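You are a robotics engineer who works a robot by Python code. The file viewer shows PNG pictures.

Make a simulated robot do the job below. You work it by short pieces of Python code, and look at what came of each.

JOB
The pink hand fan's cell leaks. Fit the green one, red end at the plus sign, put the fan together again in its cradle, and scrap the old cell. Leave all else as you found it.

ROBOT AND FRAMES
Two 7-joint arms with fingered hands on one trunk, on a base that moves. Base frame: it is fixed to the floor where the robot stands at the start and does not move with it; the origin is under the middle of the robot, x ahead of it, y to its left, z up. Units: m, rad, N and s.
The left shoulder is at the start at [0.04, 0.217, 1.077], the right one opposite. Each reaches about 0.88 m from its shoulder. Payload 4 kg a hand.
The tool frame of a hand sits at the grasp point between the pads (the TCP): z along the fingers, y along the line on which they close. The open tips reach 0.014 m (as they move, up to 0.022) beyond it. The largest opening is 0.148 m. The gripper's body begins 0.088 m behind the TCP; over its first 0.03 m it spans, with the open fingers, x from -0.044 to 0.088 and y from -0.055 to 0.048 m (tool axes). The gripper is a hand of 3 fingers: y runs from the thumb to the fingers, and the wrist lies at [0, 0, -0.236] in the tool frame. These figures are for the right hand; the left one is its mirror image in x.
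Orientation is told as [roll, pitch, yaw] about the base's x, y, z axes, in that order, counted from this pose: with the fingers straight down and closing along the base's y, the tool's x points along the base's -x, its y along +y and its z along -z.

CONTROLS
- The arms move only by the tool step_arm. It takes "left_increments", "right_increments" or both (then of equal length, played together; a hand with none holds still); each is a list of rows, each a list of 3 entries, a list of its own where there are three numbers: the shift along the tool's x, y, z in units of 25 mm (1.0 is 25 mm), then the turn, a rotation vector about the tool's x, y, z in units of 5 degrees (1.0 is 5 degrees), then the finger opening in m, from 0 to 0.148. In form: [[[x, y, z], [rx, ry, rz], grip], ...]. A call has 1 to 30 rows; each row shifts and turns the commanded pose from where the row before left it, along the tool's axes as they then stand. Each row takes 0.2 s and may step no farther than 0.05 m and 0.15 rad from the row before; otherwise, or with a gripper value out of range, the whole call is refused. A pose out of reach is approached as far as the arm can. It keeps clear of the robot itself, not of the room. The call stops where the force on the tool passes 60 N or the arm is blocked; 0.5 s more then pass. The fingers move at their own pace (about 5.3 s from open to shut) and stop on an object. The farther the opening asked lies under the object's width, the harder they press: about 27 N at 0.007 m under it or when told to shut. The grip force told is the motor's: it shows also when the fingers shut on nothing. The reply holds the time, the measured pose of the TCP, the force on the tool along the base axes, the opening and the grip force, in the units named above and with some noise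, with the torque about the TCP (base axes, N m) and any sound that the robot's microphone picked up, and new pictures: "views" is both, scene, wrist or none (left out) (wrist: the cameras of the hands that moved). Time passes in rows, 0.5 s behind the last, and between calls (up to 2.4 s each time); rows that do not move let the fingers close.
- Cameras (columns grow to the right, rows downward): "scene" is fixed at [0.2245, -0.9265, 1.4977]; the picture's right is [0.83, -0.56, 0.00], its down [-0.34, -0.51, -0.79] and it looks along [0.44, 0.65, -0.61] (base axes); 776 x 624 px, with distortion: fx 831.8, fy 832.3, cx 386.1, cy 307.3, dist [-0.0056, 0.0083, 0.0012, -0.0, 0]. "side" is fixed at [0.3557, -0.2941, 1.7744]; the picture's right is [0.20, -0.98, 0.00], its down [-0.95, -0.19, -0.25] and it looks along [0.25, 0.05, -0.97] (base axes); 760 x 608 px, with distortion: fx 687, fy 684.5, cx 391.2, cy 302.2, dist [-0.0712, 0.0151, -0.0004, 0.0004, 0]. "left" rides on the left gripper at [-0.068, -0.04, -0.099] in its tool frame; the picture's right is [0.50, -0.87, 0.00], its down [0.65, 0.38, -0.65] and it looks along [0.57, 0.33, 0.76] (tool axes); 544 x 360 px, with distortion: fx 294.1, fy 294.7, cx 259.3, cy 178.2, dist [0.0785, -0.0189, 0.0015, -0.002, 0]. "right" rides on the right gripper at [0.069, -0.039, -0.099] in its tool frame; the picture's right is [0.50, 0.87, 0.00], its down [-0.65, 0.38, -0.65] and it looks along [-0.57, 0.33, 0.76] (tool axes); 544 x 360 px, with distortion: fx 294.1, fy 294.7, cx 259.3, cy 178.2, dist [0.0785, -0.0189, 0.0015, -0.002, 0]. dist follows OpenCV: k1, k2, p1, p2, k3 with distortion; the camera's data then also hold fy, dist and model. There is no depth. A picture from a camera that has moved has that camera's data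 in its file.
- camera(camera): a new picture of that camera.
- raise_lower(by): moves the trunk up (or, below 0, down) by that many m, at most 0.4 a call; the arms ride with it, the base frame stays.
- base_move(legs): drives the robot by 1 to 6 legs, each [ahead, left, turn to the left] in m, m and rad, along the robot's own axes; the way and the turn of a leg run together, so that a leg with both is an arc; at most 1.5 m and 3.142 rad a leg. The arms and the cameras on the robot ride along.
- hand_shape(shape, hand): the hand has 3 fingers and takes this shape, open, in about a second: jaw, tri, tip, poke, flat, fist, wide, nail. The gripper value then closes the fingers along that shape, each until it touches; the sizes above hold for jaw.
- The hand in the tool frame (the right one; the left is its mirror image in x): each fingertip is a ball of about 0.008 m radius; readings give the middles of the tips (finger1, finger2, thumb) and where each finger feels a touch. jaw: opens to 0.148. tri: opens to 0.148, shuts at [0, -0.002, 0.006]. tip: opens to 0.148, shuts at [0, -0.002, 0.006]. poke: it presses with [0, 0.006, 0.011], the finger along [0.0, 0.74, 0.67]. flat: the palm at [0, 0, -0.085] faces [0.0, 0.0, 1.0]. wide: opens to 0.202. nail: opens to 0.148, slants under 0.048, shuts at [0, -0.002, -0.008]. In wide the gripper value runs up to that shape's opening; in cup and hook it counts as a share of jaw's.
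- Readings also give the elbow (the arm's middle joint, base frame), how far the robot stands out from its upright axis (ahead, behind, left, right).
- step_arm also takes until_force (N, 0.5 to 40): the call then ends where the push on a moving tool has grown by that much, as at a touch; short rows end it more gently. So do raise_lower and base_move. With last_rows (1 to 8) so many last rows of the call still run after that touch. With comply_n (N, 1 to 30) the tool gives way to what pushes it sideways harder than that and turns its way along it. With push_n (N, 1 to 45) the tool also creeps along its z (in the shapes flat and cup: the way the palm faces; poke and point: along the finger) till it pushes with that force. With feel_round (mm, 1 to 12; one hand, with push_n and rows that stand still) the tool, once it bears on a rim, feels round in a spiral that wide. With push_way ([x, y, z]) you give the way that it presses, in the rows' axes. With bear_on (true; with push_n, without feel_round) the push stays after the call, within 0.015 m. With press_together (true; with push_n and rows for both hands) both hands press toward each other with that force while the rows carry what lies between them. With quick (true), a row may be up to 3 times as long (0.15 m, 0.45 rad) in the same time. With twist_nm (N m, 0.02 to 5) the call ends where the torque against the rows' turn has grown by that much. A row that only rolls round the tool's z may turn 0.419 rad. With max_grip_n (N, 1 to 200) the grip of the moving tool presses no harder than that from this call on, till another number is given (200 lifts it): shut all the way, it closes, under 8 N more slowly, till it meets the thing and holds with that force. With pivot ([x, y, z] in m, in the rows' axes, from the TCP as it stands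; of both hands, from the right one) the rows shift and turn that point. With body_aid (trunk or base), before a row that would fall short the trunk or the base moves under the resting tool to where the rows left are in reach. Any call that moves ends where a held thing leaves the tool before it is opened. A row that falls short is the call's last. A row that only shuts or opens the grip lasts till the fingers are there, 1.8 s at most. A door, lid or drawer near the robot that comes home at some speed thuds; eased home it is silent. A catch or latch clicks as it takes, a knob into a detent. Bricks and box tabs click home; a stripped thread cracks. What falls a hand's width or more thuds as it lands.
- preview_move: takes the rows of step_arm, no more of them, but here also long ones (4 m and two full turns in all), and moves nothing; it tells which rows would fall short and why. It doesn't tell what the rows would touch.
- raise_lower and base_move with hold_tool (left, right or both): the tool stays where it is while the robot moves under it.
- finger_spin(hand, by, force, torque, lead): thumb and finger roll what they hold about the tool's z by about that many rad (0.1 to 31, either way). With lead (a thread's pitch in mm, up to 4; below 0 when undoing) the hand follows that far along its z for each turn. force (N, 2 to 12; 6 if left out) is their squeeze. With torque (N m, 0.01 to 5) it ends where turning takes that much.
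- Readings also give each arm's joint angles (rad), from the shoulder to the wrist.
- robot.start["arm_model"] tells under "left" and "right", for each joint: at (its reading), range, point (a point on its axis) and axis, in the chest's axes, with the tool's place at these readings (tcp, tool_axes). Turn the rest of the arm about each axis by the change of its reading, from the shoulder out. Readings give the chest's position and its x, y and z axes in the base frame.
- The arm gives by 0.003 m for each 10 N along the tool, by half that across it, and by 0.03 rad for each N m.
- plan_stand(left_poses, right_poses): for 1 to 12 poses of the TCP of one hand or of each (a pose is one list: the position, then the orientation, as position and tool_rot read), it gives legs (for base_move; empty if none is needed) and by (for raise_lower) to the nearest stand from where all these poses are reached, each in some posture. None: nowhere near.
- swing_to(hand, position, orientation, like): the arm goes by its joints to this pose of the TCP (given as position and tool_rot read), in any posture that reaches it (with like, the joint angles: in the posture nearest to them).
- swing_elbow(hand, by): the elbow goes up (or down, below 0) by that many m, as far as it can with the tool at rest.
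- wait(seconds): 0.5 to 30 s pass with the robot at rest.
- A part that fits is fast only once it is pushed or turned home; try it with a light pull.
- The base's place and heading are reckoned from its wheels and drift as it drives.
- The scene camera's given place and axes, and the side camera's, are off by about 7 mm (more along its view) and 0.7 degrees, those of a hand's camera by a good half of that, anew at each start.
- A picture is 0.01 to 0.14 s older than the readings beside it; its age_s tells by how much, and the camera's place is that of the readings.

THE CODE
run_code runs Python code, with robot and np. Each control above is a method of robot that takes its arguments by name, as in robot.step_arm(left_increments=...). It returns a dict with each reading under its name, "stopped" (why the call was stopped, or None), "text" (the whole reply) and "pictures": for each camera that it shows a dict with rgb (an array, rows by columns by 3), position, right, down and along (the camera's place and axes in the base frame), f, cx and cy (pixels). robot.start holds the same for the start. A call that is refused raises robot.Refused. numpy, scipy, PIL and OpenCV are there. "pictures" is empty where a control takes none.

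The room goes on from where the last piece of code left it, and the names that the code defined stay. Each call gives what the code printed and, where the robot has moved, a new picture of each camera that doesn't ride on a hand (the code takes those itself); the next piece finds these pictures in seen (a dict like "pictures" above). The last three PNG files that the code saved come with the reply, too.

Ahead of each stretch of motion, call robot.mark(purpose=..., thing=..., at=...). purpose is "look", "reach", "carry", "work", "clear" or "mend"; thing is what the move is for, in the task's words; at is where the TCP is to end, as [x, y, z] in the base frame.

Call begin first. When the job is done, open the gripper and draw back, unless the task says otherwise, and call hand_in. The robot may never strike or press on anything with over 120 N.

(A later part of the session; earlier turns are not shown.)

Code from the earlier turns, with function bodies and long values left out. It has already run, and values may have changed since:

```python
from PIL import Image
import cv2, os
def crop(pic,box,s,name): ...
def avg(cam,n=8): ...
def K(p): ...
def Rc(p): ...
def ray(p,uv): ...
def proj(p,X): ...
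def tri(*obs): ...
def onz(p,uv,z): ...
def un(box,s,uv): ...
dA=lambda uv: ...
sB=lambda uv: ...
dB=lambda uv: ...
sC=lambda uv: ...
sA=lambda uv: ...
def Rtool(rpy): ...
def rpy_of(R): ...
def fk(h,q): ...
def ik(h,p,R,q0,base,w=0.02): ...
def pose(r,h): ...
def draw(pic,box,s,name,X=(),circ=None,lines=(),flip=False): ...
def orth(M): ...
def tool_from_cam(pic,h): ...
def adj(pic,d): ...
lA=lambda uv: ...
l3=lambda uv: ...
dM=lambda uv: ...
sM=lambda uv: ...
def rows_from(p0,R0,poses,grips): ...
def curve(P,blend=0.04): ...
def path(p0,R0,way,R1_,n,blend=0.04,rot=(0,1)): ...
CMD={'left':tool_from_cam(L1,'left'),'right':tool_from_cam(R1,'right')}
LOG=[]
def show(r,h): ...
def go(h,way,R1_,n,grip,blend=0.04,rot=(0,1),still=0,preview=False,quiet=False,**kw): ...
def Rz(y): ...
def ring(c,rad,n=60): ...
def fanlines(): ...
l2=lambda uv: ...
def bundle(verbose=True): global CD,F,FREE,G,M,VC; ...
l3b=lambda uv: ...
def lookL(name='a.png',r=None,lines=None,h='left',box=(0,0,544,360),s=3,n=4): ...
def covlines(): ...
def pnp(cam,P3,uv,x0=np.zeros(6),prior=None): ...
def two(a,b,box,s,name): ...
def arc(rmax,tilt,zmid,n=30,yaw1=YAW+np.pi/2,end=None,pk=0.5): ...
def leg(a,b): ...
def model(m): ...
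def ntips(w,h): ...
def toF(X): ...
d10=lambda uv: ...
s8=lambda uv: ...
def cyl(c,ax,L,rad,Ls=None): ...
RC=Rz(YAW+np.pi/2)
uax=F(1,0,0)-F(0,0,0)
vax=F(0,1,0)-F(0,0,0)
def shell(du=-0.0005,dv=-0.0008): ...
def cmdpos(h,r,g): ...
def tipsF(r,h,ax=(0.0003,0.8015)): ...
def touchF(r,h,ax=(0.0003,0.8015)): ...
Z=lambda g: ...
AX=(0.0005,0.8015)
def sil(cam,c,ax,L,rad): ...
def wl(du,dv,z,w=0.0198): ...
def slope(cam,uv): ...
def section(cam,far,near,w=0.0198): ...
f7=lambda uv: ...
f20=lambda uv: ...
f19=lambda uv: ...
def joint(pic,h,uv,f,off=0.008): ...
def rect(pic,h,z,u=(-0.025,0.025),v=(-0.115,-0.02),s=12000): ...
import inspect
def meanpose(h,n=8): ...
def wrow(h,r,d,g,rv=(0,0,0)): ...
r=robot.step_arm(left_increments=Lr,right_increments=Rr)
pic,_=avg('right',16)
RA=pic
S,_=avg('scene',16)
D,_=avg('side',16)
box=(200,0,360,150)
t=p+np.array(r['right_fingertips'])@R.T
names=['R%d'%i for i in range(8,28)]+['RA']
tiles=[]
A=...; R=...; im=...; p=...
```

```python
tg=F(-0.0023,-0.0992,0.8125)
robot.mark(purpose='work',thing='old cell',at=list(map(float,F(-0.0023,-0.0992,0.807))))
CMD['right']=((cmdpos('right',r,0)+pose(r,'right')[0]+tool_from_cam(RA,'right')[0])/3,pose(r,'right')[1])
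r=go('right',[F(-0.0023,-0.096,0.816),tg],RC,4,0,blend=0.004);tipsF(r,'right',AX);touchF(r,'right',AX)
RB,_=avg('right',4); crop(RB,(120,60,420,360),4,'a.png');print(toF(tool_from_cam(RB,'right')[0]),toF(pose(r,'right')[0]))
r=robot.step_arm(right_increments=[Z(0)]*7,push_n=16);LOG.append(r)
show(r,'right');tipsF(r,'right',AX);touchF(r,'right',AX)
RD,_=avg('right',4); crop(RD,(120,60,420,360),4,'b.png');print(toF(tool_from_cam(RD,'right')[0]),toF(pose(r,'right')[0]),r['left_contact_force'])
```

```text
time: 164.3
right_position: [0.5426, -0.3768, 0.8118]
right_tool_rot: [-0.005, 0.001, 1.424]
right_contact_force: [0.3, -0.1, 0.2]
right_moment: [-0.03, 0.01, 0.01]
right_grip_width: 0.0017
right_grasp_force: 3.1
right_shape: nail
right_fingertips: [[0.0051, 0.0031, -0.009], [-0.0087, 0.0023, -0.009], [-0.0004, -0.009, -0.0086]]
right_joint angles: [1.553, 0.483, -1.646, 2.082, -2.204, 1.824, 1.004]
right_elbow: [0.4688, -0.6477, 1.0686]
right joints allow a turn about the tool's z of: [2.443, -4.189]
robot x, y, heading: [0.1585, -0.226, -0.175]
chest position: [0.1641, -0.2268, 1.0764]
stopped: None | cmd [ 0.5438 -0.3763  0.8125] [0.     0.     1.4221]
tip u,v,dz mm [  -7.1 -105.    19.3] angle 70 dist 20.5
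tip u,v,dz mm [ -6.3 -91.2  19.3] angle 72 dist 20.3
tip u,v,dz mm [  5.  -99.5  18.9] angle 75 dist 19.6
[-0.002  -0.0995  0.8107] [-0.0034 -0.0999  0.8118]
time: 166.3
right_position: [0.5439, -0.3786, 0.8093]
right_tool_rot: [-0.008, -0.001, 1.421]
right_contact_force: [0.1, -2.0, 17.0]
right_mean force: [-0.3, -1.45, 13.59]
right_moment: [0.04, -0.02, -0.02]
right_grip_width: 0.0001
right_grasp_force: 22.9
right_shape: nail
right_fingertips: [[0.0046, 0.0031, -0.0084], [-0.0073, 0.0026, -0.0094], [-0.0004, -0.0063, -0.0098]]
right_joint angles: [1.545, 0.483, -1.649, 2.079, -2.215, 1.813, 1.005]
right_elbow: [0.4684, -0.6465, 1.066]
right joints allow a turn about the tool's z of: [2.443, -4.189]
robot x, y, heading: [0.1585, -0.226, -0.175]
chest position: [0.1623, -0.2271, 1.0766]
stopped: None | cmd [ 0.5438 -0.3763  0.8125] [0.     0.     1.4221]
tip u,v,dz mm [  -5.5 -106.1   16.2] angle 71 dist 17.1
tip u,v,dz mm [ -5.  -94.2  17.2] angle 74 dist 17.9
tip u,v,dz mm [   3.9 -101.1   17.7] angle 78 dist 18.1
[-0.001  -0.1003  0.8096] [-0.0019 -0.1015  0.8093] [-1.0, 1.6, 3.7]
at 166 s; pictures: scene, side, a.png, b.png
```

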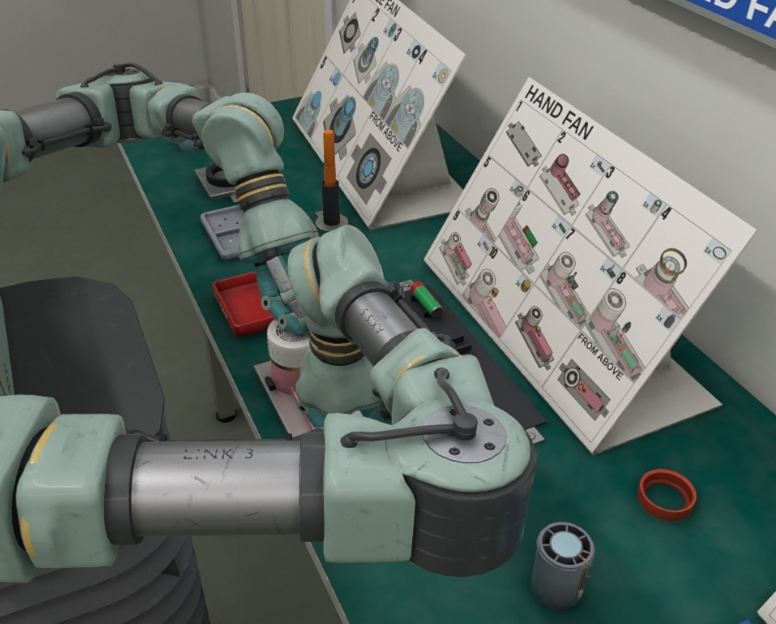

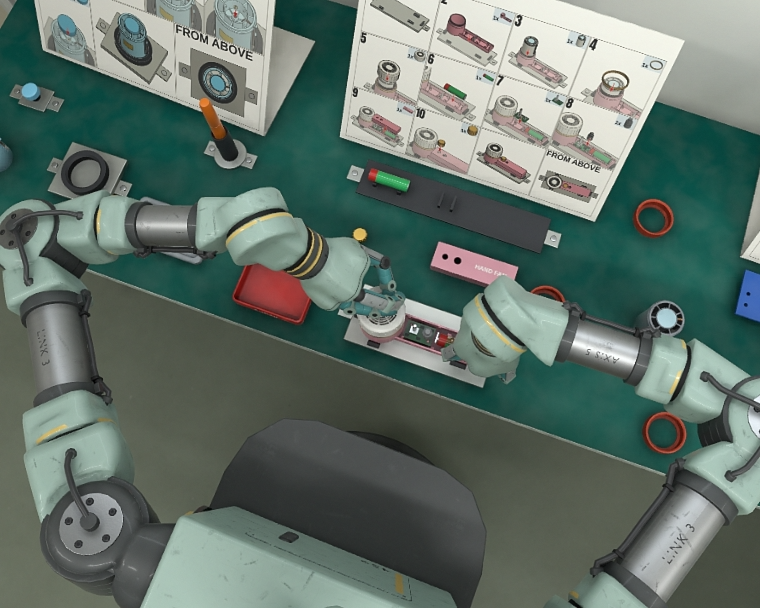

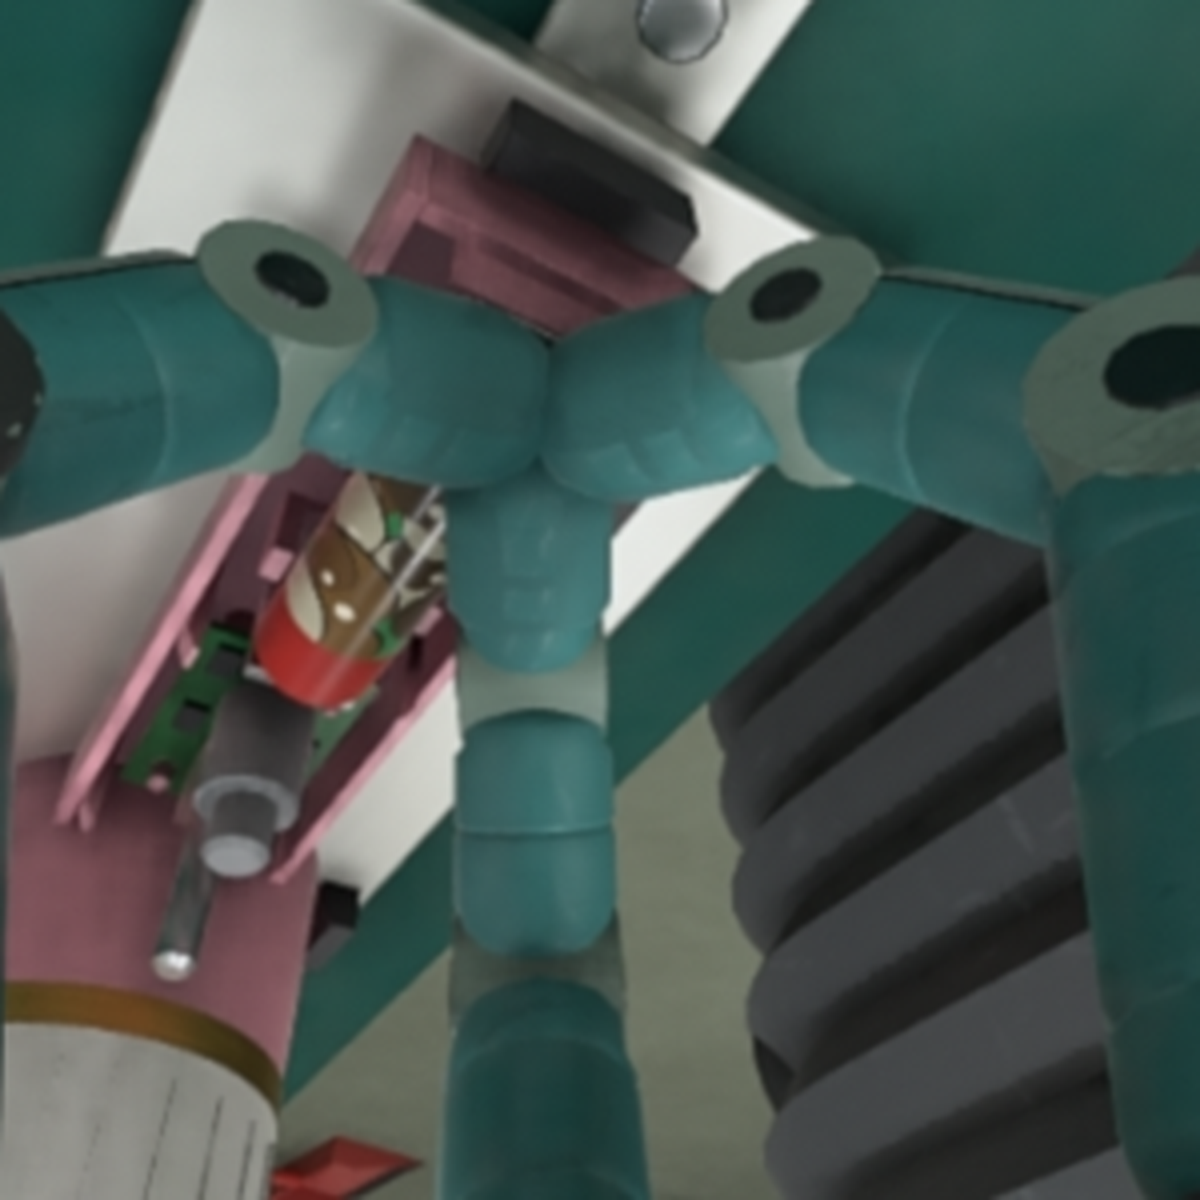

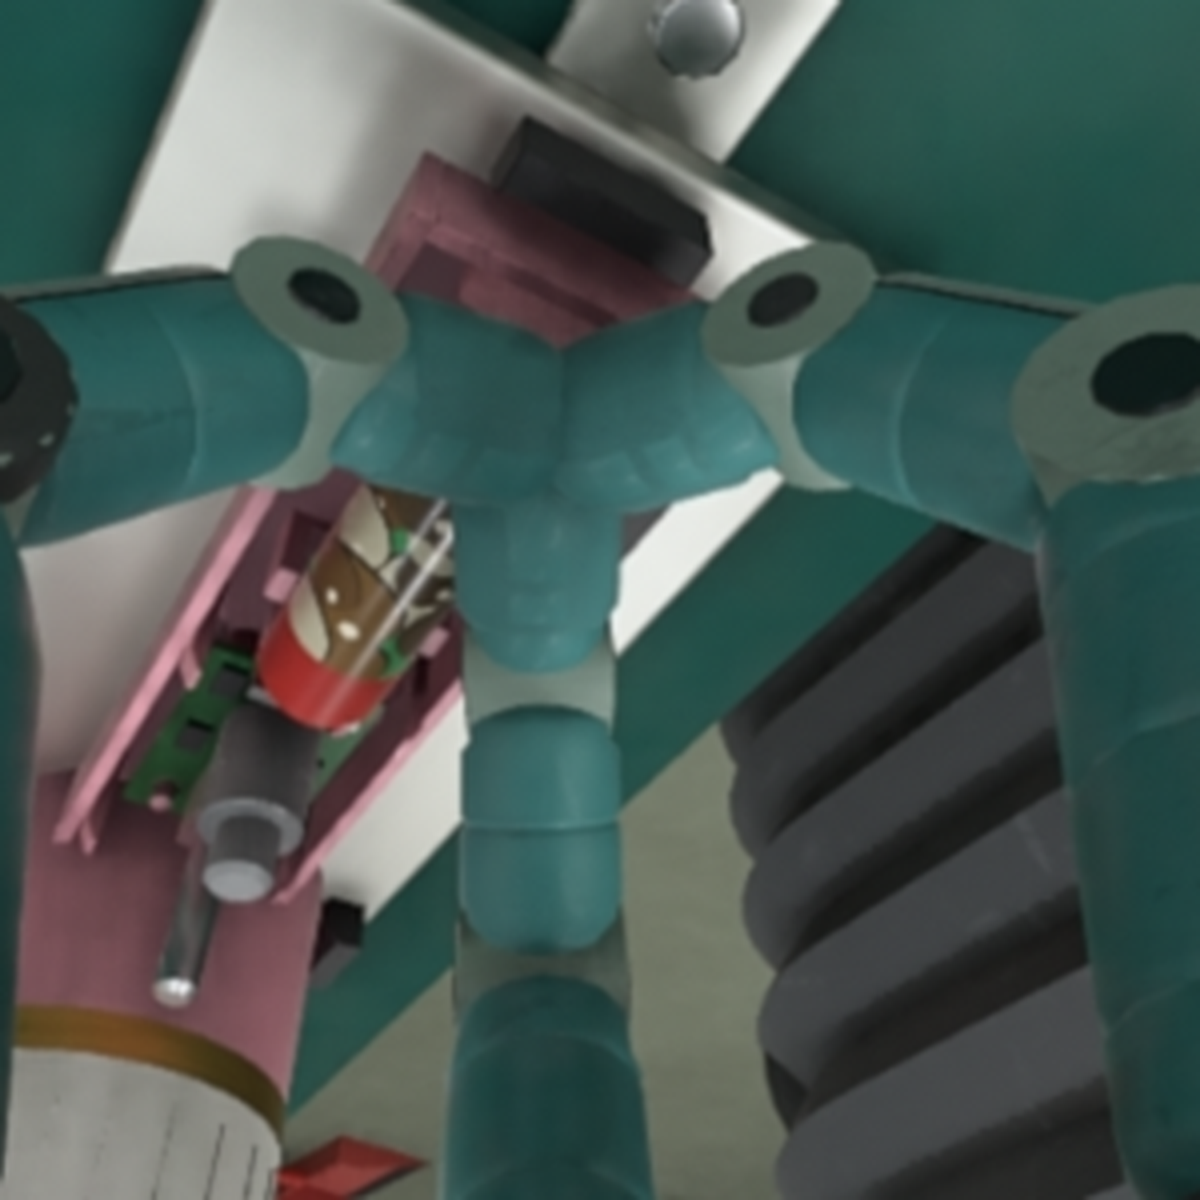

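```python
r=robot.step_arm(right_increments=[wrow('right',r,-0.001*vax,0)]*3+[Z(0)]*3,push_n=28);LOG.append(r)
show(r,'right');tipsF(r,'right',AX);touchF(r,'right',AX)
RE,_=avg('right',8); print(toF(tool_from_cam(RE,'right')[0]),toF(pose(r,'right')[0]),r['left_contact_force'])
Image.fromarray(np.hstack([np.array(Image.fromarray(P['rgb']).crop((140,80,300,300)).resize((800,1100),Image.LANCZOS)) for P in (RD,RE)])).save('a.png')
```

```text
time: 168.1
right_position: [0.5438, -0.379, 0.8088]
right_tool_rot: [-0.014, -0.009, 1.422]
right_contact_force: [2.4, 1.4, 27.2]
right_mean force: [0.22, 2.2, 27.46]
right_moment: [0.13, -0.04, 0.03]
right_grip_width: 0.0001
right_grasp_force: 27.4
right_shape: nail
right_fingertips: [[0.0046, 0.0031, -0.0084], [-0.0071, 0.0013, -0.0103], [-0.0004, -0.0063, -0.0098]]
right_touch: [-, [-0.0042, 0.0006, -0.0056], -]
right_joint angles: [1.541, 0.492, -1.648, 2.082, -2.22, 1.806, 1.004]
right_elbow: [0.4629, -0.6471, 1.0625]
right joints allow a turn about the tool's z of: [2.443, -4.189]
robot x, y, heading: [0.1584, -0.2259, -0.175]
chest position: [0.1607, -0.2256, 1.0766]
stopped: None | cmd [ 0.5438 -0.3763  0.8125] [0.     0.     1.4221]
tip u,v,dz mm [  -5.6 -106.6   15.6] angle 70 dist 16.6
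tip u,v,dz mm [ -3.9 -94.9  17.6] angle 78 dist 18.1
tip u,v,dz mm [   3.8 -101.6   17.2] angle 78 dist 17.6
  touch [ -3.1 -97.7  12.9]
[-0.0006 -0.1012  0.8092] [-0.0019 -0.1019  0.8088] [-1.9, 2.0, 6.8]
at 168 s; pictures: scene, side, a.png
```

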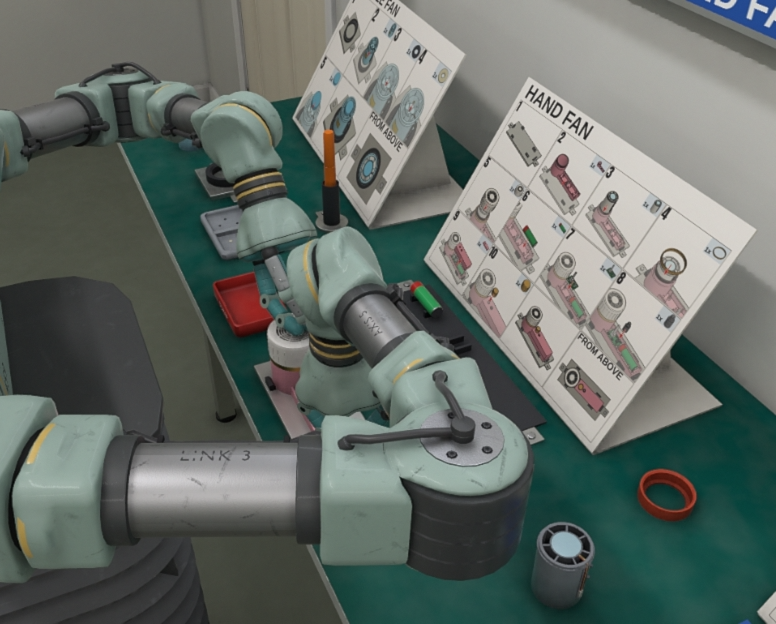

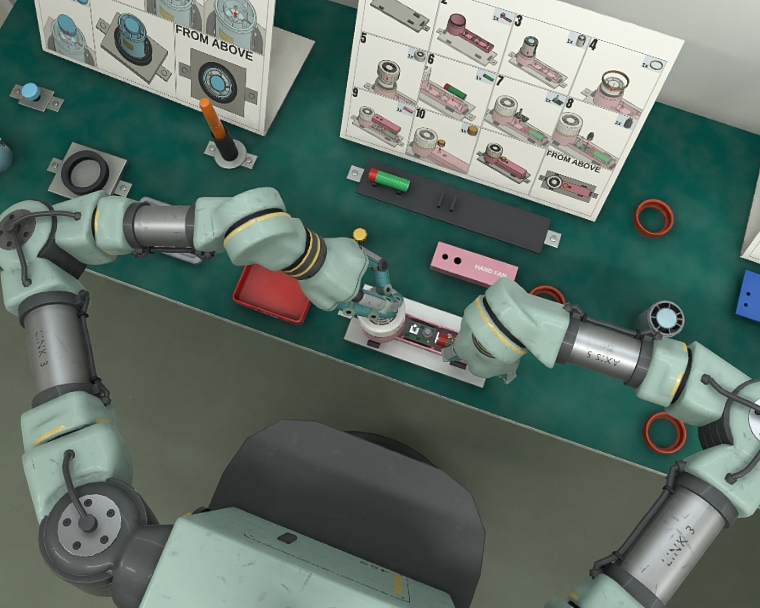

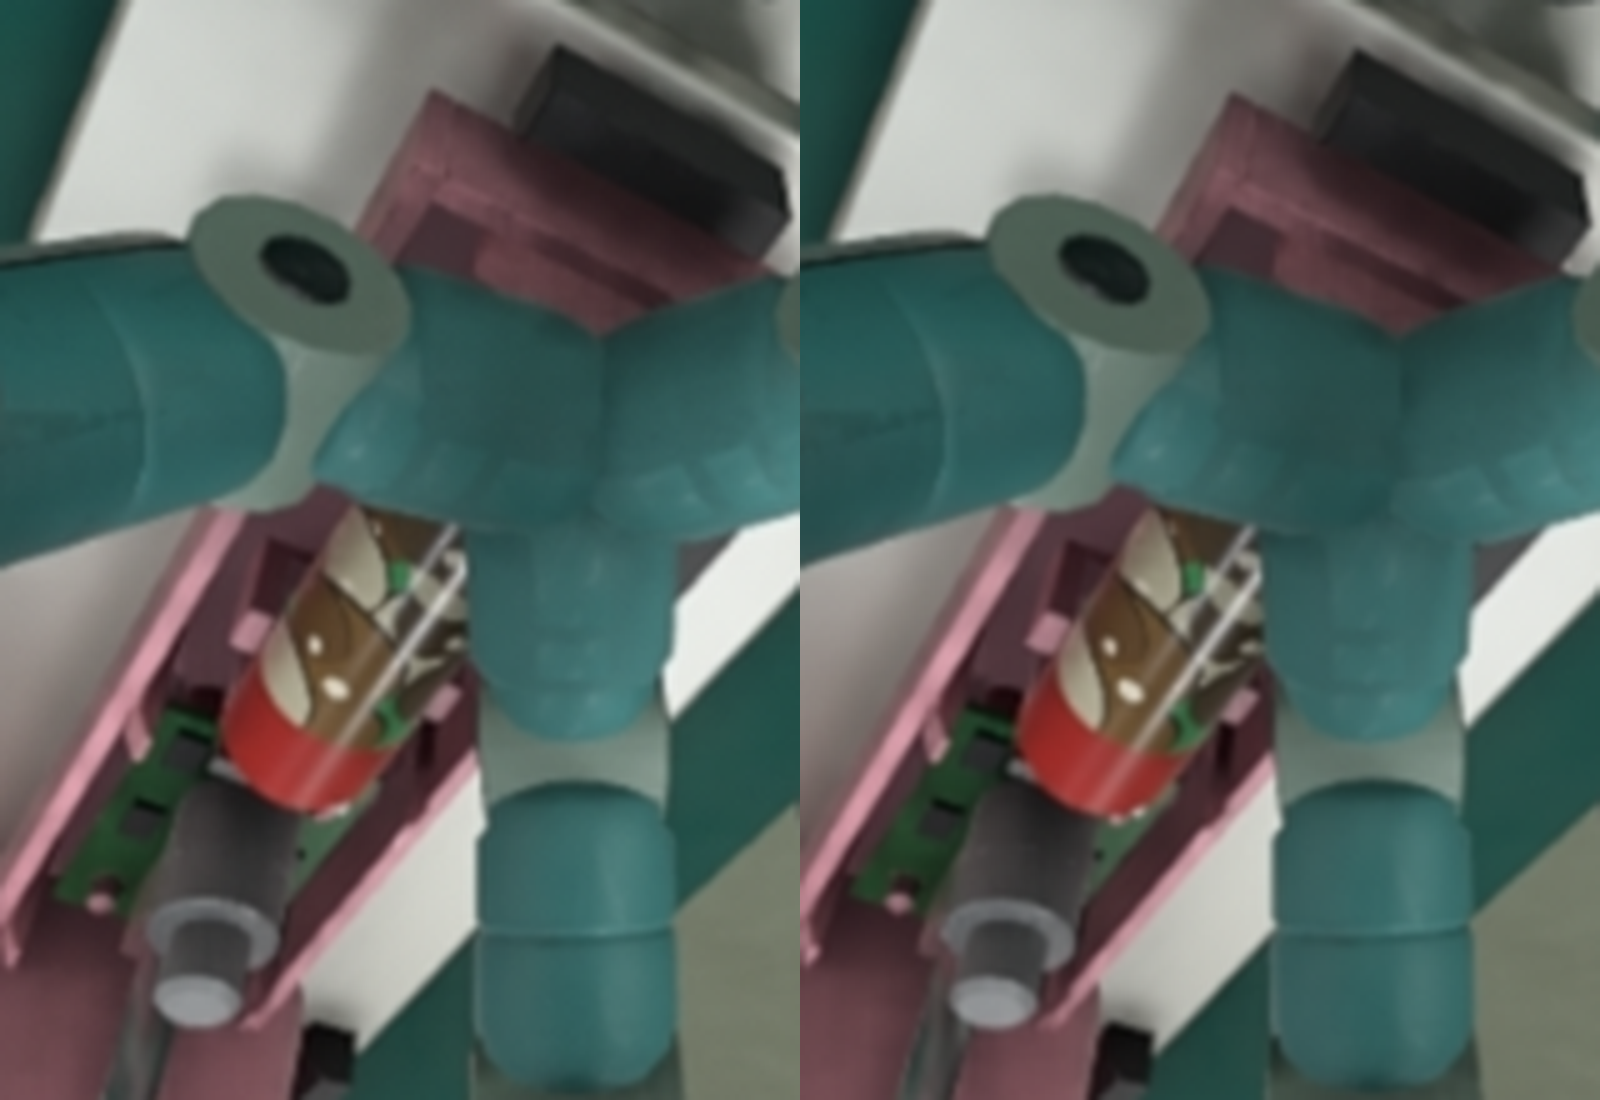

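```python
import re
def touches(r,h):
    l=[x for x in r['text'].split('\n') if x.startswith(h+'_touch')]
    return eval(re.sub(r'(?<=[\[ ])-(?=[,\]])','None',l[0].split(':',1)[1].strip())) if l else None
allr={id(x):x for x in LOG}
for k,v in list(globals().items()):
    if isinstance(v,dict) and 'left_position' in v: allr[id(v)]=v
allr=sorted(allr.values(),key=lambda x:x['time'])
for x in allr:
    extra=[l for l in x['text'].split('\n') if 'sound' in l or l.startswith('stopped')]
    for h in('left','right'):
        T=touches(x,h)
        if T or np.linalg.norm(x[h+'_contact_force'])>1.6:
            s=''
            if T:
                for i,(t,c) in enumerate(zip(T,x[h+'_fingertips'])):
                    s+=' |'+str(np.round(1000*np.array(c),1))+('->'+str(np.round(1000*(np.array(t)-c),1)) if t else '')
            print(x['time'],h[0],x[h+'_shape'],'z',x[h+'_position'][2],'F',x[h+'_contact_force'],'g',x[h+'_grip_width'],x[h+'_grasp_force'],s)
    if extra:print('   ',x['time'],extra)
```

```text
0001 22.0 
58.9 r jaw z 0.8163 F [-4.3, 0.7, 0.7] g 0.0463 22.5  |[17.1 15.1  2.7]->[ 0.4 -4.7  0.2] |[-16.7  15.4   3.3]->[-0.3 -5.9  0.1] |[ -0.2 -34.3   6.4]->[-0.1  3.9 -0.1]
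60.3 l jaw z 0.8787 F [3.6, 3.3, 16.3] g 0.0001 22.5 
60.3 r jaw z 0.825 F [0.5, -2.5, -1.1] g 0.0463 21.6  |[18.3 13.   3. ]->[-0.2 -4.9  1.4] |[-16.9  13.3   3. ]->[ 0.1 -4.7  0.6] |[ -0.4 -36.3   5.9]->[-0.1  4.6 -0.3]
65.5 l jaw z 0.8793 F [4.7, 4.3, 16.0] g 0.0001 22.3 
65.5 r jaw z 0.9294 F [1.2, 0.6, -0.6] g 0.0464 22.3  |[17.5 12.8  4.2]->[ 0.  -5.  -0.2] |[-18.4  11.9   3.9]->[ 0.  -5.2  0.5] |[ -0.2 -37.    5.7]->[0.3 4.  0. ]
69.0 l jaw z 0.8792 F [3.2, 0.5, 15.4] g 0.0001 22.1 
69.0 r jaw z 0.8074 F [0.1, 0.3, 1.2] g 0.0464 21.9  |[17.5 12.8  4.2]->[-0.5 -4.5 -0.7] |[-18.4  11.9   3.9]->[ 1.  -4.1 -0.5] |[ -0.2 -37.    5.7]->[-0.5  3.9  0.1]
70.8 l jaw z 0.8796 F [-0.6, 1.1, 1.7] g 0.0001 21.8 
70.8 r jaw z 0.7955 F [-0.2, -0.6, 0.7] g 0.0469 21.8  |[17.1 12.2  3.9]->[-0.8 -5.2  0. ] |[-17.4  11.9   2.7]->[ 0.9 -4.6  2.7] |[ -0.2 -37.    5.7]->[0.9 4.1 0. ]
    70.8 ["stopped in row 7 (right hand): the force on the tool changed by as much as was asked; the commanded pose now lies on the row's line, as far along as the tool got"]
72.2 l jaw z 0.8796 F [0.2, 0.1, 1.9] g 0.0001 22.0 
75.1 l jaw z 0.8796 F [0.0, 1.5, 1.6] g 0.0001 21.9 
76.9 l jaw z 0.8794 F [-0.1, 1.1, 16.8] g 0.0001 21.9 
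76.9 r jaw z 0.8159 F [-1.5, -1.7, 11.1] g 0.0353 0.2  |[22.2 12.2  4.6]->[-2.3  0.   9.4] |[-19.6  11.9   5.3]->[-0.4  0.4  8.8] |[  0.6 -25.6   6.1]
80.0 l jaw z 0.8794 F [0.4, 2.1, 16.2] g 0.0001 21.1 
80.0 r jaw z 0.8152 F [-4.4, -4.8, 8.5] g 0.0177 20.0  |[7.1 3.9 5.8]->[-2.1 -0.7  3.6] |[-2.8  3.7  2.6] |[  0.1 -16.9   2.2]->[-0.4  1.4  5.9]
82.9 l jaw z 0.8785 F [0.0, -0.7, 16.4] g 0.0001 21.2  |[-0.2  8.1  5. ] |[9.2 2.6 5.7] |[ 0.1 -1.7  5.2]->[0.3 1.6 2.9]
82.9 r jaw z 0.814 F [2.8, -1.0, 3.4] g 0.0315 0.1  |[16.   9.2  2.8] |[-18.6  10.1   2.6] |[ -0.5 -18.1   4. ]->[0.8 2.  3.6]
84.6 l jaw z 0.8783 F [-0.3, -1.5, 15.5] g 0.0001 22.4  |[-0.2  8.1  5. ] |[9.2 2.6 5.7] |[-0.4 -3.1  3.8]->[0.4 3.4 4.9]
84.6 r jaw z 0.8134 F [0.7, 0.0, 4.7] g 0.0322 4.6  |[14.4  9.3  1.4] |[-14.2   9.2   3.3]->[-1.4 -4.2  8.7] |[  0.5 -20.    4.2]->[-0.5  3.5  2.7]
85.6 l jaw z 0.878 F [0.5, -2.0, 12.8] g 0.0001 22.0  |[-0.2  8.1  5. ] |[8.9 2.7 5.3] |[-0.4 -3.1  3.8]->[0.9 1.8 3.6]
85.6 r jaw z 0.813 F [2.2, -0.7, 5.0] g 0.0309 4.8  |[13.4  7.9  3.9] |[-14.4   8.2   1.5]->[-0.3 -5.4  9.2] |[ -0.1 -19.    3.7]->[-0.6  1.2  4.7]
86.8 l jaw z 0.8781 F [0.7, -3.4, 11.3] g 0.0023 19.6 
86.8 r jaw z 0.813 F [2.5, -0.5, 5.1] g 0.0309 4.9  |[13.4  7.9  3.9] |[-14.9   7.8   2.8]->[ 0.6 -4.3  8.6] |[ -0.1 -19.    3.7]->[0.8 0.6 5.2]
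88.3 r jaw z 0.8159 F [3.0, -1.6, 0.4] g 0.0226 4.7  |[12.   7.7  3.7]->[ 0.3 -5.9  9.4] |[-12.1   6.7   4.6]->[-0.5 -4.4  8.7] |[ -0.1 -17.4   5. ]->[0.  4.  3.8]
    88.3 ['stopped in row 3 (right hand): the held thing left the tool; the commanded pose is now the measured one']
89.5 l jaw z 0.8769 F [1.7, -1.9, 13.3] g 0.0026 21.8  |[1.8 7.  3.8] |[8.7 0.  4.9] |[-0.1 -2.6  2. ]->[0.1 1.9 4.3]
89.5 r jaw z 0.8176 F [2.2, 0.5, 2.9] g 0.0209 4.6  |[11.2  7.1  3.8]->[-0.2 -5.2  8.9] |[-11.5   6.2   2.4]->[ 0.1 -3.6  9.6] |[  0.3 -16.7   4.4]->[-0.3  3.4  4.4]
91.7 l jaw z 0.8767 F [2.4, -2.5, 14.1] g 0.0012 22.0  |[4.3 7.8 1.9] |[10.1 -1.2  4.5] |[-0.3 -2.2  1.7]->[0.6 1.3 4.1]
91.7 r jaw z 0.8164 F [-0.1, -0.7, 7.7] g 0.0277 0.0  |[18.6 10.9  6.4] |[-18.8  11.3   6.1] |[ -0.2 -19.7   4.5]->[ 0.4 -2.9  6.8]
94.5 l jaw z 0.8763 F [1.9, -3.3, 11.3] g 0.0076 19.8 
94.5 r jaw z 0.8162 F [0.4, 1.4, 7.3] g 0.0143 5.3  |[5.5 4.  6. ] |[-6.8  4.7  5.6] |[  0.  -21.3   4.5]->[0.  3.1 3.9]
96.2 l jaw z 0.876 F [2.7, -1.9, 16.3] g 0.0039 21.9  |[ 6.1  7.6 -0.3] |[10.3 -2.4  5.4] |[ 0.3 -2.4  1.2]->[-1.   1.1  5.2]
96.2 r jaw z 0.8153 F [-2.4, 0.1, 1.1] g 0.014 5.9  |[5.8 5.2 6.2] |[-6.8  4.7  5.6] |[  0.3 -19.4   5.3]->[0.  2.7 3. ]
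    96.2 ['stopped in row 3 (left hand): the held thing left the tool; the commanded pose is now the measured one']
97.8 l jaw z 0.874 F [3.2, -4.7, 12.7] g 0.0142 22.1  |[ 6.3  8.2 -1.8] |[10.  -2.8  2.2] |[-0.1 -2.  -2.5]->[1.  0.7 5.7]
    97.8 ['stopped in row 6 (right hand): the held thing left the tool; the commanded pose is now the measured one']
101.9 l jaw z 0.8724 F [2.4, -4.2, 13.2] g 0.0138 22.0  |[ 5.9  7.9 -3.4] |[10.  -2.8  2.2] |[-0.1 -2.  -2.5]->[1.3 0.6 5.9]
111.2 l jaw z 0.8724 F [3.6, -4.5, 13.2] g 0.0138 22.0  |[ 5.9  7.9 -3.4] |[10.  -2.8  2.2] |[-0.1 -2.  -2.5]->[0.9 0.7 5.3]
120.0 l jaw z 0.8724 F [3.7, -4.9, 13.0] g 0.0137 21.9  |[ 5.9  7.9 -3.4] |[10.  -2.8  2.2] |[-0.1 -2.  -2.5]->[1.2 0.9 5.7]
120.0 r nail z 0.8029 F [-0.4, 0.2, 0.2] g 0.0347 0.0  |[21.4 13.1 -7.5]->[-4.4 -0.6  7.5] |[-23.   12.7  -7.7] |[  0.7 -25.2  -7.8]
128.2 l jaw z 0.8724 F [3.7, -3.3, 11.5] g 0.0134 22.9  |[ 5.9  7.9 -3.4] |[10.  -2.8  2.2] |[-0.1 -2.  -2.5]->[0.7 0.7 5.5]
128.2 r nail z 0.8006 F [-0.8, 4.2, 4.5] g 0.013 16.1  |[  7.7   7.2 -11.3]->[-4.4 -3.   5.7] |[-4.7  8.2 -7.6]->[ 3.4 -4.3  5.8] |[ -0.4 -20.6  -8.3]->[3.8 4.1 8.2]
134.8 l jaw z 0.8738 F [-0.9, -0.3, 3.0] g 0.0124 21.8 
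    134.8 ['stopped in row 6 (right hand): the held thing left the tool; the commanded pose is now the measured one']
136.8 l jaw z 0.8778 F [-0.4, 1.1, 3.2] g 0.0028 22.1 
    136.8 ['stopped in row 4 (left hand): the held thing left the tool; the commanded pose is now the measured one']
138.6 l jaw z 0.8773 F [0.2, 0.2, 5.8] g 0.0025 3.1 
138.6 r nail z 0.8032 F [0.0, -0.1, 3.0] g 0.0343 0.0  |[20.7 12.8 -8. ] |[-21.7  11.9  -8.3] |[  0.5 -24.2  -8.9]->[-0.7 -0.8  7.7]
142.2 l jaw z 0.877 F [1.8, 0.3, 4.6] g 0.0027 21.6 
142.2 r nail z 0.801 F [-1.5, -3.3, 5.1] g 0.0161 6.2  |[ 6.9  7.7 -6.4]->[-1.9 -5.5  6.5] |[-11.    7.6  -9.7]->[ 1.8 -5.7  7.3] |[ -0.2 -21.2  -7.6]->[0.1 1.5 6.6]
143.7 l jaw z 0.8771 F [0.8, 0.7, 4.2] g 0.0024 21.9 
143.7 r nail z 0.8052 F [-0.3, -0.9, -2.3] g 0.0143 5.6  |[ 4.6  6.7 -7.8]->[-2.2 -5.8  6.7] |[-10.3   6.2 -11.8] |[  0.2 -20.9  -7.2]->[-0.6  4.2  7.5]
145.3 l jaw z 0.8772 F [1.0, 1.0, 5.5] g 0.0006 13.6 
145.3 r nail z 0.8023 F [0.1, 0.4, 3.4] g 0.03 0.1  |[20.  11.  -7.5] |[-19.6  10.4  -8.2] |[ -0.5 -23.1  -9. ]->[-0.3  0.8  7.7]
146.9 l jaw z 0.8763 F [2.8, 2.5, 21.1] g 0.0021 21.7  |[4.7 8.7 1. ] |[10.7 -1.   6.4] |[ 0.2 -1.9  1.7]->[-0.1  1.   5.4]
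146.9 r nail z 0.8027 F [0.0, 0.0, 3.6] g 0.0303 0.0  |[20.  11.  -7.5] |[-19.6  10.4  -8.2] |[  0.1 -22.9  -7.9]->[ 0.4 -0.4  6.8]
150.3 l jaw z 0.8754 F [3.4, -0.4, 18.3] g 0.0058 22.7  |[ 6.   8.6 -0.5] |[10.2 -4.   5.5] |[-0.5 -2.2  0.2]->[0.9 1.1 5.6]
150.3 r nail z 0.8023 F [-2.1, -2.3, 5.5] g 0.0171 5.9  |[ 9.3  8.6 -7.6]->[-2.8 -4.4  7.1] |[-13.2   8.4 -10.2]->[ 2.7 -6.4  8. ] |[ -0.2 -19.9  -8.1]->[0.3 2.6 6.9]
151.5 l jaw z 0.8745 F [3.6, -2.3, 14.7] g 0.0131 22.1  |[ 8.1  6.8 -3.8] |[10.  -5.7  3.4] |[ 0.7 -2.7 -3. ]->[-0.2  0.1  5.5]
151.5 r nail z 0.802 F [-1.4, -3.3, 10.6] g 0.013 27.1  |[ 5.1  9.1 -8.3]->[-4.6 -4.6  5.8] |[ -8.4   7.8 -11.9]->[ 5.7 -3.2  5.2] |[ -0.9 -19.1  -8.1]->[0.  1.6 6.9]
157.2 l jaw z 0.8718 F [6.4, -2.9, 12.7] g 0.0076 22.3  |[ 8.3  6.6 -5. ] |[10.  -5.3  1.7] |[ 0.3 -2.6 -2.5]->[0.2 1.3 5.1]
157.2 r nail z 0.8012 F [-2.9, -3.5, 11.2] g 0.0131 27.3  |[ 5.1  9.1 -8.3]->[-4.2 -3.5  4.9] |[ -8.7   8.  -12.3]->[ 6.3 -3.   6.5] |[ -0.9 -19.1  -8.1]->[0.1 4.4 6.7]
162.9 l jaw z 0.8727 F [0.7, 0.2, 3.3] g 0.0057 22.1 
    162.9 ['stopped in row 4 (right hand): the held thing left the tool; the commanded pose is now the measured one']
164.3 l jaw z 0.8749 F [0.9, 2.5, 9.3] g 0.003 16.9 
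166.3 l jaw z 0.8746 F [-1.0, 1.6, 3.7] g 0.0015 3.1  |[ 7.2  7.8 -1.1] |[ 10.3 -10.3   4.1] |[-0.1 -2.1 -3. ]->[ 1.7 -0.2  4.9]
166.3 r nail z 0.8093 F [0.1, -2.0, 17.0] g 0.0001 22.9 
168.1 l jaw z 0.873 F [-1.9, 2.0, 6.8] g 0.0 3.2 
168.1 r nail z 0.8088 F [2.4, 1.4, 27.2] g 0.0001 27.4  |[ 4.6  3.1 -8.4] |[ -7.1   1.3 -10.3]->[ 2.9 -0.7  4.7] |[-0.4 -6.3 -9.8]
at 168 s; pictures: none, as the robot has not moved
```

```python
for x in allr:
    if x['time']>61:break
    extra=[l for l in x['text'].split('\n') if 'sound' in l or 'heard' in l or l.startswith('stopped') or 'pop' in l]
    for h in('left','right'):
        T=touches(x,h)
        if T or np.linalg.norm(x[h+'_contact_force'])>1.6:
            s=''
            if T:
                for i,(t,c) in enumerate(zip(T,x[h+'_fingertips'])):
                    s+=' |'+str(np.round(1000*np.array(c),1))+('->'+str(np.round(1000*(np.array(t)-c),1)) if t else '')
            print(x['time'],h[0],x[h+'_shape'],'z',x[h+'_position'][2],'F',x[h+'_contact_force'],'g',x[h+'_grip_width'],x[h+'_grasp_force'],s)
    if extra:print('   ',x['time'],extra)
print([x for x in allr if x['time']==60.3][0]['text'])
```

```text
9.9 l jaw z 0.8429 F [1.4, -0.9, -0.7] g 0.0319 0.0 
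10.8 l jaw z 0.8381 F [0.6, 0.1, 2.5] g 0.0321 0.1  |[-20.5  11.1   6.7] |[20.5 11.6  5.8] |[  0.1 -23.4   4.7]->[0.3 0.1 8.3]
12.4 l jaw z 0.8399 F [-1.8, -6.3, 5.0] g 0.02 19.8  |[-15.    6.7   4.7]->[ 4.6 -0.5  0.4] |[14.4  6.5  3.2]->[-4.9 -1.5  1.6] |[ -0.5 -16.5   5. ]->[-1.1 -1.3  9. ]
13.9 l jaw z 0.8478 F [-0.7, -0.1, -0.1] g 0.0198 20.1  |[-16.2   8.6   4.4]->[ 6.1 -0.8  0.8] |[13.5  7.2  3.9]->[-4.3 -1.1  1.5] |[  0.  -12.4   3.6]->[-1.3  4.2  0.8]
    13.9 ['heard: pop']
17.3 l jaw z 0.811 F [0.1, -0.1, -0.6] g 0.0192 19.8  |[-15.4  10.8   4.4]->[ 5.6 -1.6  0.4] |[13.   9.   4.7]->[-5.4 -1.2 -0.1] |[  0.2 -12.5   3.3]->[-0.9  6.3  0.8]
20.0 l jaw z 0.7948 F [0.1, 1.0, 0.4] g 0.0192 19.6  |[-14.3  10.8   5.6]->[ 4.8 -1.2 -0.6] |[13.  10.   4.9]->[-3.8 -1.2  0.2] |[  0.2 -12.5   3.3]->[-1.1  6.4  0.8]
    20.0 ["stopped in row 10 (left hand): the force on the tool changed by as much as was asked; the commanded pose now lies on the row's line, as far along as the tool got"]
30.5 l jaw z 0.8172 F [-1.3, 0.4, -0.6] g 0.0479 16.8  |[-16.   15.    3.9]->[-0.1 -4.7 -0.4] |[15.7 15.   1.7]->[-0.7 -5.7  1.4] |[  0.  -34.9   6.4]->[ 0.7  4.7 -2.2]
31.9 l jaw z 0.8225 F [-1.3, 0.2, -1.9] g 0.0478 14.0  |[-18.   14.1   3.5]->[ 0.  -4.3 -0.2] |[16.7 13.5  3.2]->[ 0.5 -4.9  0.7] |[  0.  -36.1   5.9]->[-0.2  4.8 -0.1]
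56.7 l jaw z 0.88 F [-0.4, 0.4, 7.3] g 0.0005 3.0  |[-3.9  4.6  4.3]->[-3.1 -1.6  3.6] |[7.8 3.  5.2] |[ 0.3 -7.7  5.6]
58.9 l jaw z 0.8787 F [3.8, 2.5, 15.6] g 0.0001 22.0 
58.9 r jaw z 0.8163 F [-4.3, 0.7, 0.7] g 0.0463 22.5  |[17.1 15.1  2.7]->[ 0.4 -4.7  0.2] |[-16.7  15.4   3.3]->[-0.3 -5.9  0.1] |[ -0.2 -34.3   6.4]->[-0.1  3.9 -0.1]
60.3 l jaw z 0.8787 F [3.6, 3.3, 16.3] g 0.0001 22.5 
60.3 r jaw z 0.825 F [0.5, -2.5, -1.1] g 0.0463 21.6  |[18.3 13.   3. ]->[-0.2 -4.9  1.4] |[-16.9  13.3   3. ]->[ 0.1 -4.7  0.6] |[ -0.4 -36.3   5.9]->[-0.1  4.6 -0.3]
    60.3 ['heard: pop']
time: 60.3
left_position: [0.5698, -0.2356, 0.8787]
left_tool_rot: [-0.012, 0.674, 1.42]
left_contact_force: [3.6, 3.3, 16.3]
left_moment: [-0.03, -0.11, 0.02]
left_grip_width: 0.0001
left_grasp_force: 22.5
left_shape: jaw
left_fingertips: [[-0.0025, 0.006, 0.005], [0.0082, 0.0027, 0.0059], [-0.0001, -0.0033, 0.0054]]
left_joint angles: [1.283, 0.826, -1.234, 2.194, -1.894, 1.325, 0.962]
left_elbow: [0.5367, 0.1781, 1.0092]
right_position: [0.5437, -0.3205, 0.825]
right_tool_rot: [0.002, 0.006, 1.423]
right_contact_force: [0.5, -2.5, -1.1]
right_moment: [-0.1, 0.03, -0.03]
right_grip_width: 0.0463
right_grasp_force: 21.6
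right_shape: jaw
right_fingertips: [[0.0183, 0.013, 0.003], [-0.0169, 0.0133, 0.003], [-0.0004, -0.0363, 0.0059]]
right_touch: [[0.0181, 0.0081, 0.0044], [-0.0168, 0.0086, 0.0036], [-0.0005, -0.0317, 0.0056]]
right_joint angles: [1.559, 0.326, -1.6, 2.019, -2.199, 1.881, 1.068]
right_elbow: [0.4954, -0.5982, 1.0739]
right joints allow a turn about the tool's z of: [2.443, -4.189]
trunk travel left (down, up): [-0.247, 0.259]
robot x, y, heading: [0.1585, -0.226, -0.175]
stands out: [0.473, 0.276, 0.539, 0.359]
chest position: [0.1643, -0.2265, 1.0768]
chest axes: [[0.9849, -0.1731, -0.0039], [0.1731, 0.9849, -0.0008], [0.004, 0.0002, 1.0]]
heard: pop
at 168 s; pictures: none, as the robot has not moved
```

```python
r=robot.step_arm(right_increments=[wrow('right',r,-0.0005*vax,0)]*2+[Z(0)]*4,push_n=40);LOG.append(r)
show(r,'right');tipsF(r,'right',AX);touchF(r,'right',AX)
RF,_=avg('right',8); print(toF(tool_from_cam(RF,'right')[0]),toF(pose(r,'right')[0]),r['left_contact_force'])
Image.fromarray(np.hstack([np.array(Image.fromarray(P['rgb']).crop((140,80,300,300)).resize((800,1100),Image.LANCZOS)) for P in (RE,RF)])).save('a.png')
```

```text
time: 169.9
right_position: [0.5445, -0.3776, 0.8062]
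right_tool_rot: [-0.017, -0.012, 1.425]
right_contact_force: [-1.0, 2.3, 39.2]
right_mean force: [-1.47, 3.36, 39.33]
right_moment: [0.26, -0.02, 0.04]
right_grip_width: 0.0002
right_grasp_force: 26.7
right_shape: nail
right_fingertips: [[0.0038, 0.0029, -0.0098], [-0.0071, 0.0013, -0.0103], [-0.0004, -0.0063, -0.0098]]
right_touch: [-, [-0.0053, -0.0005, -0.0044], -]
right_joint angles: [1.536, 0.497, -1.646, 2.082, -2.222, 1.799, 1.0]
right_elbow: [0.4662, -0.6504, 1.0616]
right joints allow a turn about the tool's z of: [2.443, -4.189]
robot x, y, heading: [0.1585, -0.2259, -0.175]
chest position: [0.1601, -0.2252, 1.0759]
stopped: None | cmd [ 0.5438 -0.3763  0.8125] [0.     0.     1.4221]
tip u,v,dz mm [  -5.  -104.3   14.4] angle 71 dist 15.2
tip u,v,dz mm [ -3.4 -93.4  15.1] angle 77 dist 15.4
tip u,v,dz mm [   4.2 -100.1   14.6] angle 74 dist 15.2
  touch [ -1.5 -95.1   9.2]
[-0.0007 -0.0991  0.8076] [-0.0014 -0.1004  0.8062] [1.2, 1.3, 6.2]
at 170 s; pictures: scene, side, a.png
```

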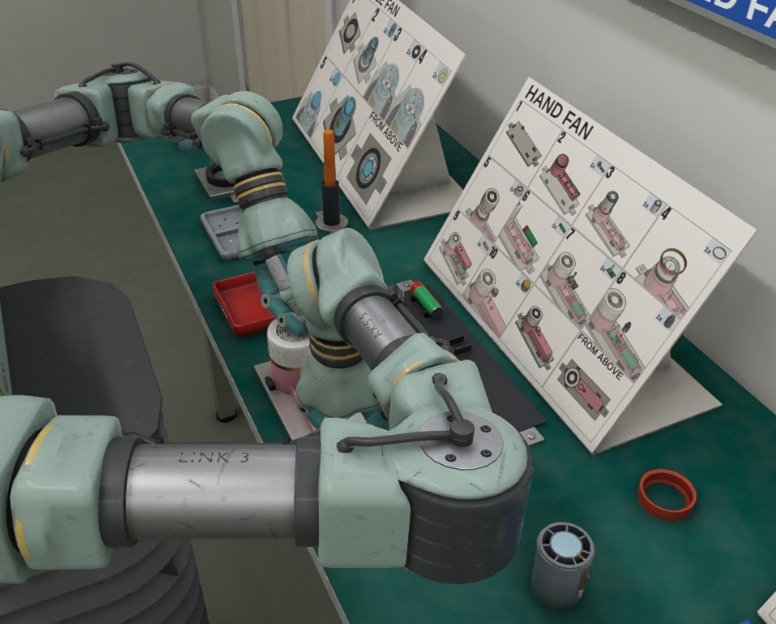

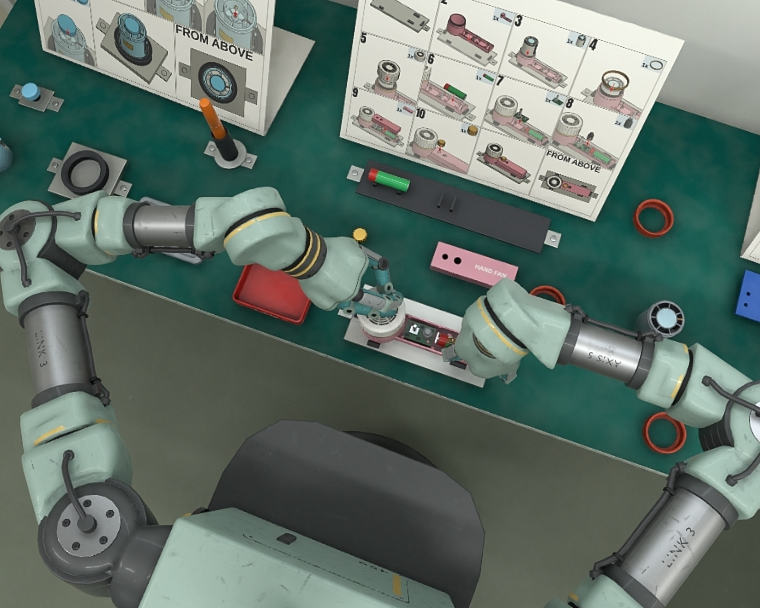

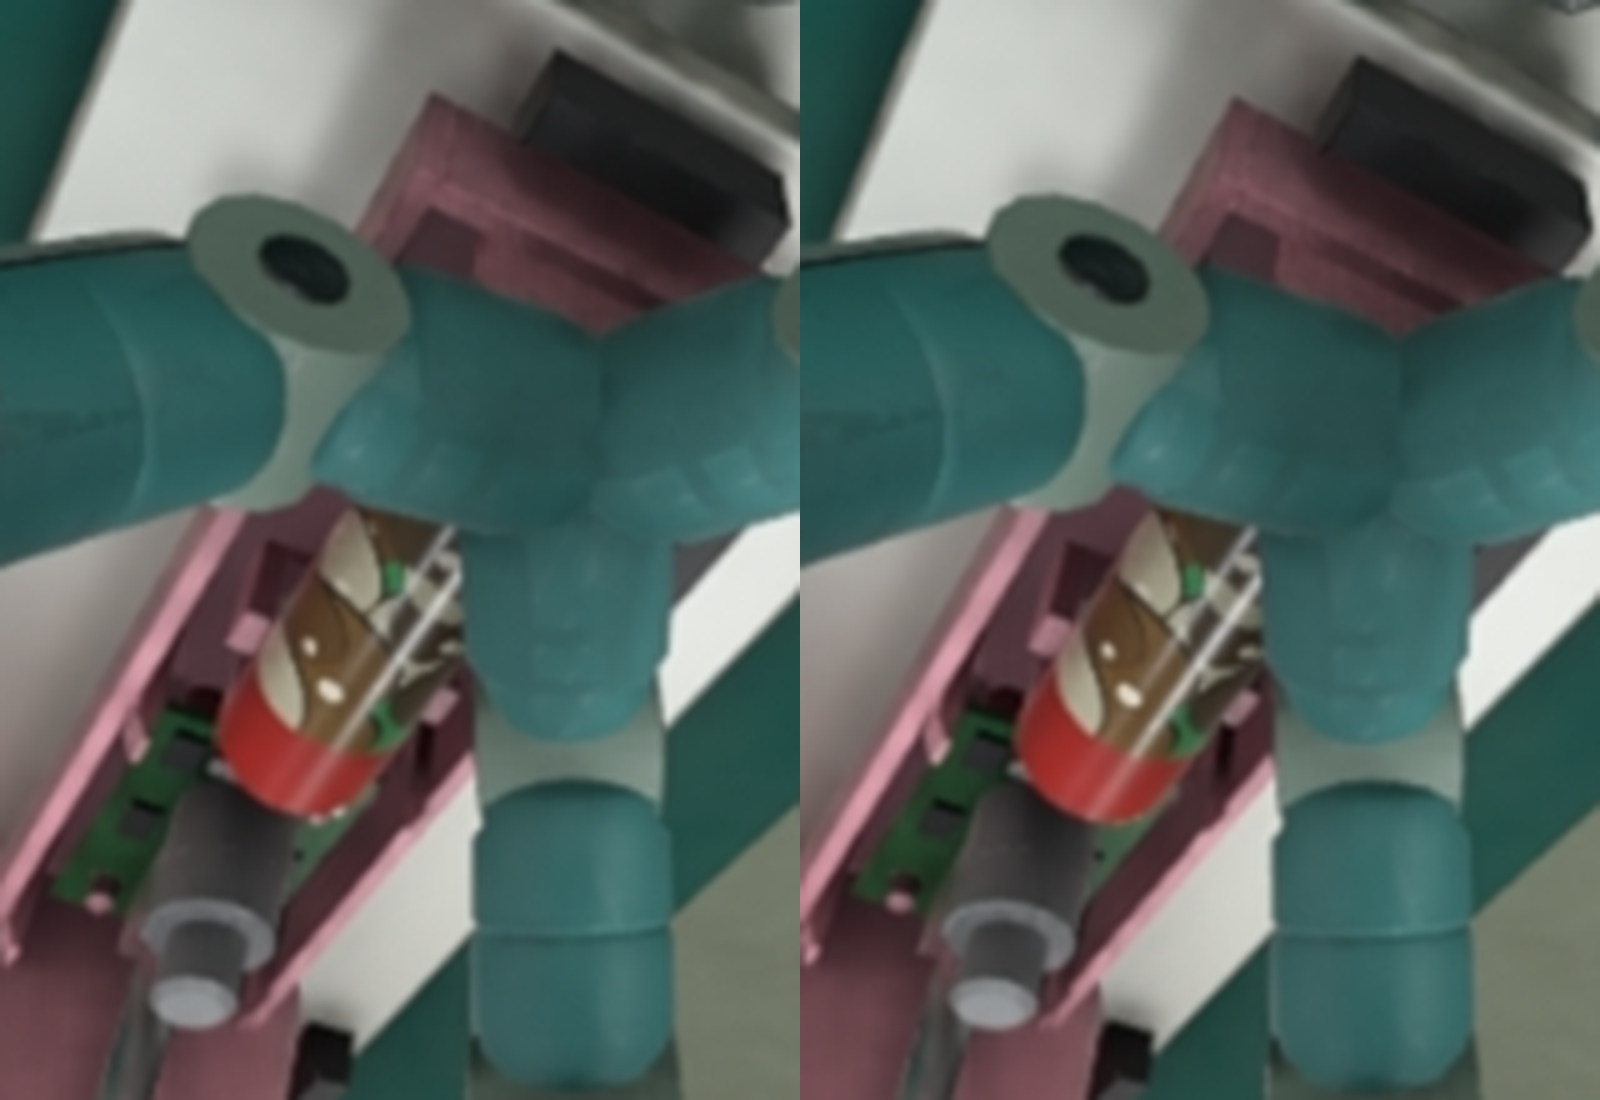

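```python
def reg(P,Q,box,s=8):
    f=lambda X,b:cv2.resize(X['rgb'][b[1]:b[3],b[0]:b[2]],None,fx=s,fy=s,interpolation=cv2.INTER_CUBIC)
    m=8;T=f(P,box);I=f(Q,(box[0]-m,box[1]-m,box[2]+m,box[3]+m))
    res=cv2.matchTemplate(I,T,cv2.TM_CCOEFF_NORMED);_,mx,_,l=cv2.minMaxLoc(res);return np.array(l)/s-m,round(mx,3)
RG,_=avg('right',8)
for n,Q in(('0N',RB),('17N',RD),('27N',RE),('39N',RF),('39N later',RG)):
    a=reg(RE,Q,(190,206,214,232));b=reg(RE,Q,(163,218,182,250));c=reg(RE,Q,(170,256,196,272));d=reg(RE,Q,(186,186,200,200));e=reg(RE,Q,(220,222,231,244))
    print(n,'cell',a,'board',b,'button',c,'rib',d,'near',e,'rel',a[0]-(b[0]+e[0])/2)
A=adj(RE,CD['right']);X=F(0.002,-0.05,0.81)
for d in (uax,vax,np.array([0,0,1.])):print(proj(A,X+0.001*d)-proj(A,X))
```

```text
0N cell (array([-0.125, -5.375]), 0.965) board (array([-0.375, -5.25 ]), 0.989) button (array([-0.25, -6.25]), 0.982) rib (array([-1.125, -5.   ]), 0.987) near (array([-1.125, -6.   ]), 0.993) rel [0.625 0.25 ]
17N cell (array([ 1.   , -0.625]), 0.988) board (array([ 0.5  , -0.125]), 0.995) button (array([ 0.75 , -0.375]), 0.986) rib (array([ 0.375, -0.375]), 0.991) near (array([ 0.375, -0.5  ]), 0.996) rel [ 0.5625 -0.3125]
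27N cell (array([0., 0.]), 1.0) board (array([0., 0.]), 0.999) button (array([0., 0.]), 0.999) rib (array([0., 0.]), 0.998) near (array([0., 0.]), 1.0) rel [0. 0.]
39N cell (array([-0.25,  1.  ]), 0.987) board (array([0.125, 0.25 ]), 0.995) button (array([0.  , 0.25]), 0.99) rib (array([0.125, 0.625]), 0.985) near (array([0.   , 0.375]), 0.995) rel [-0.3125  0.6875]
39N later cell (array([-0.25,  1.  ]), 0.987) board (array([0.125, 0.25 ]), 0.995) button (array([0.  , 0.25]), 0.989) rib (array([0.125, 0.625]), 0.985) near (array([0.   , 0.375]), 0.995) rel [-0.3125  0.6875]
[[-1.8198 -0.6658]]
[[-0.792   1.0943]]
[[-0.3256  1.5374]]
at 170 s; pictures: none, as the robot has not moved
```

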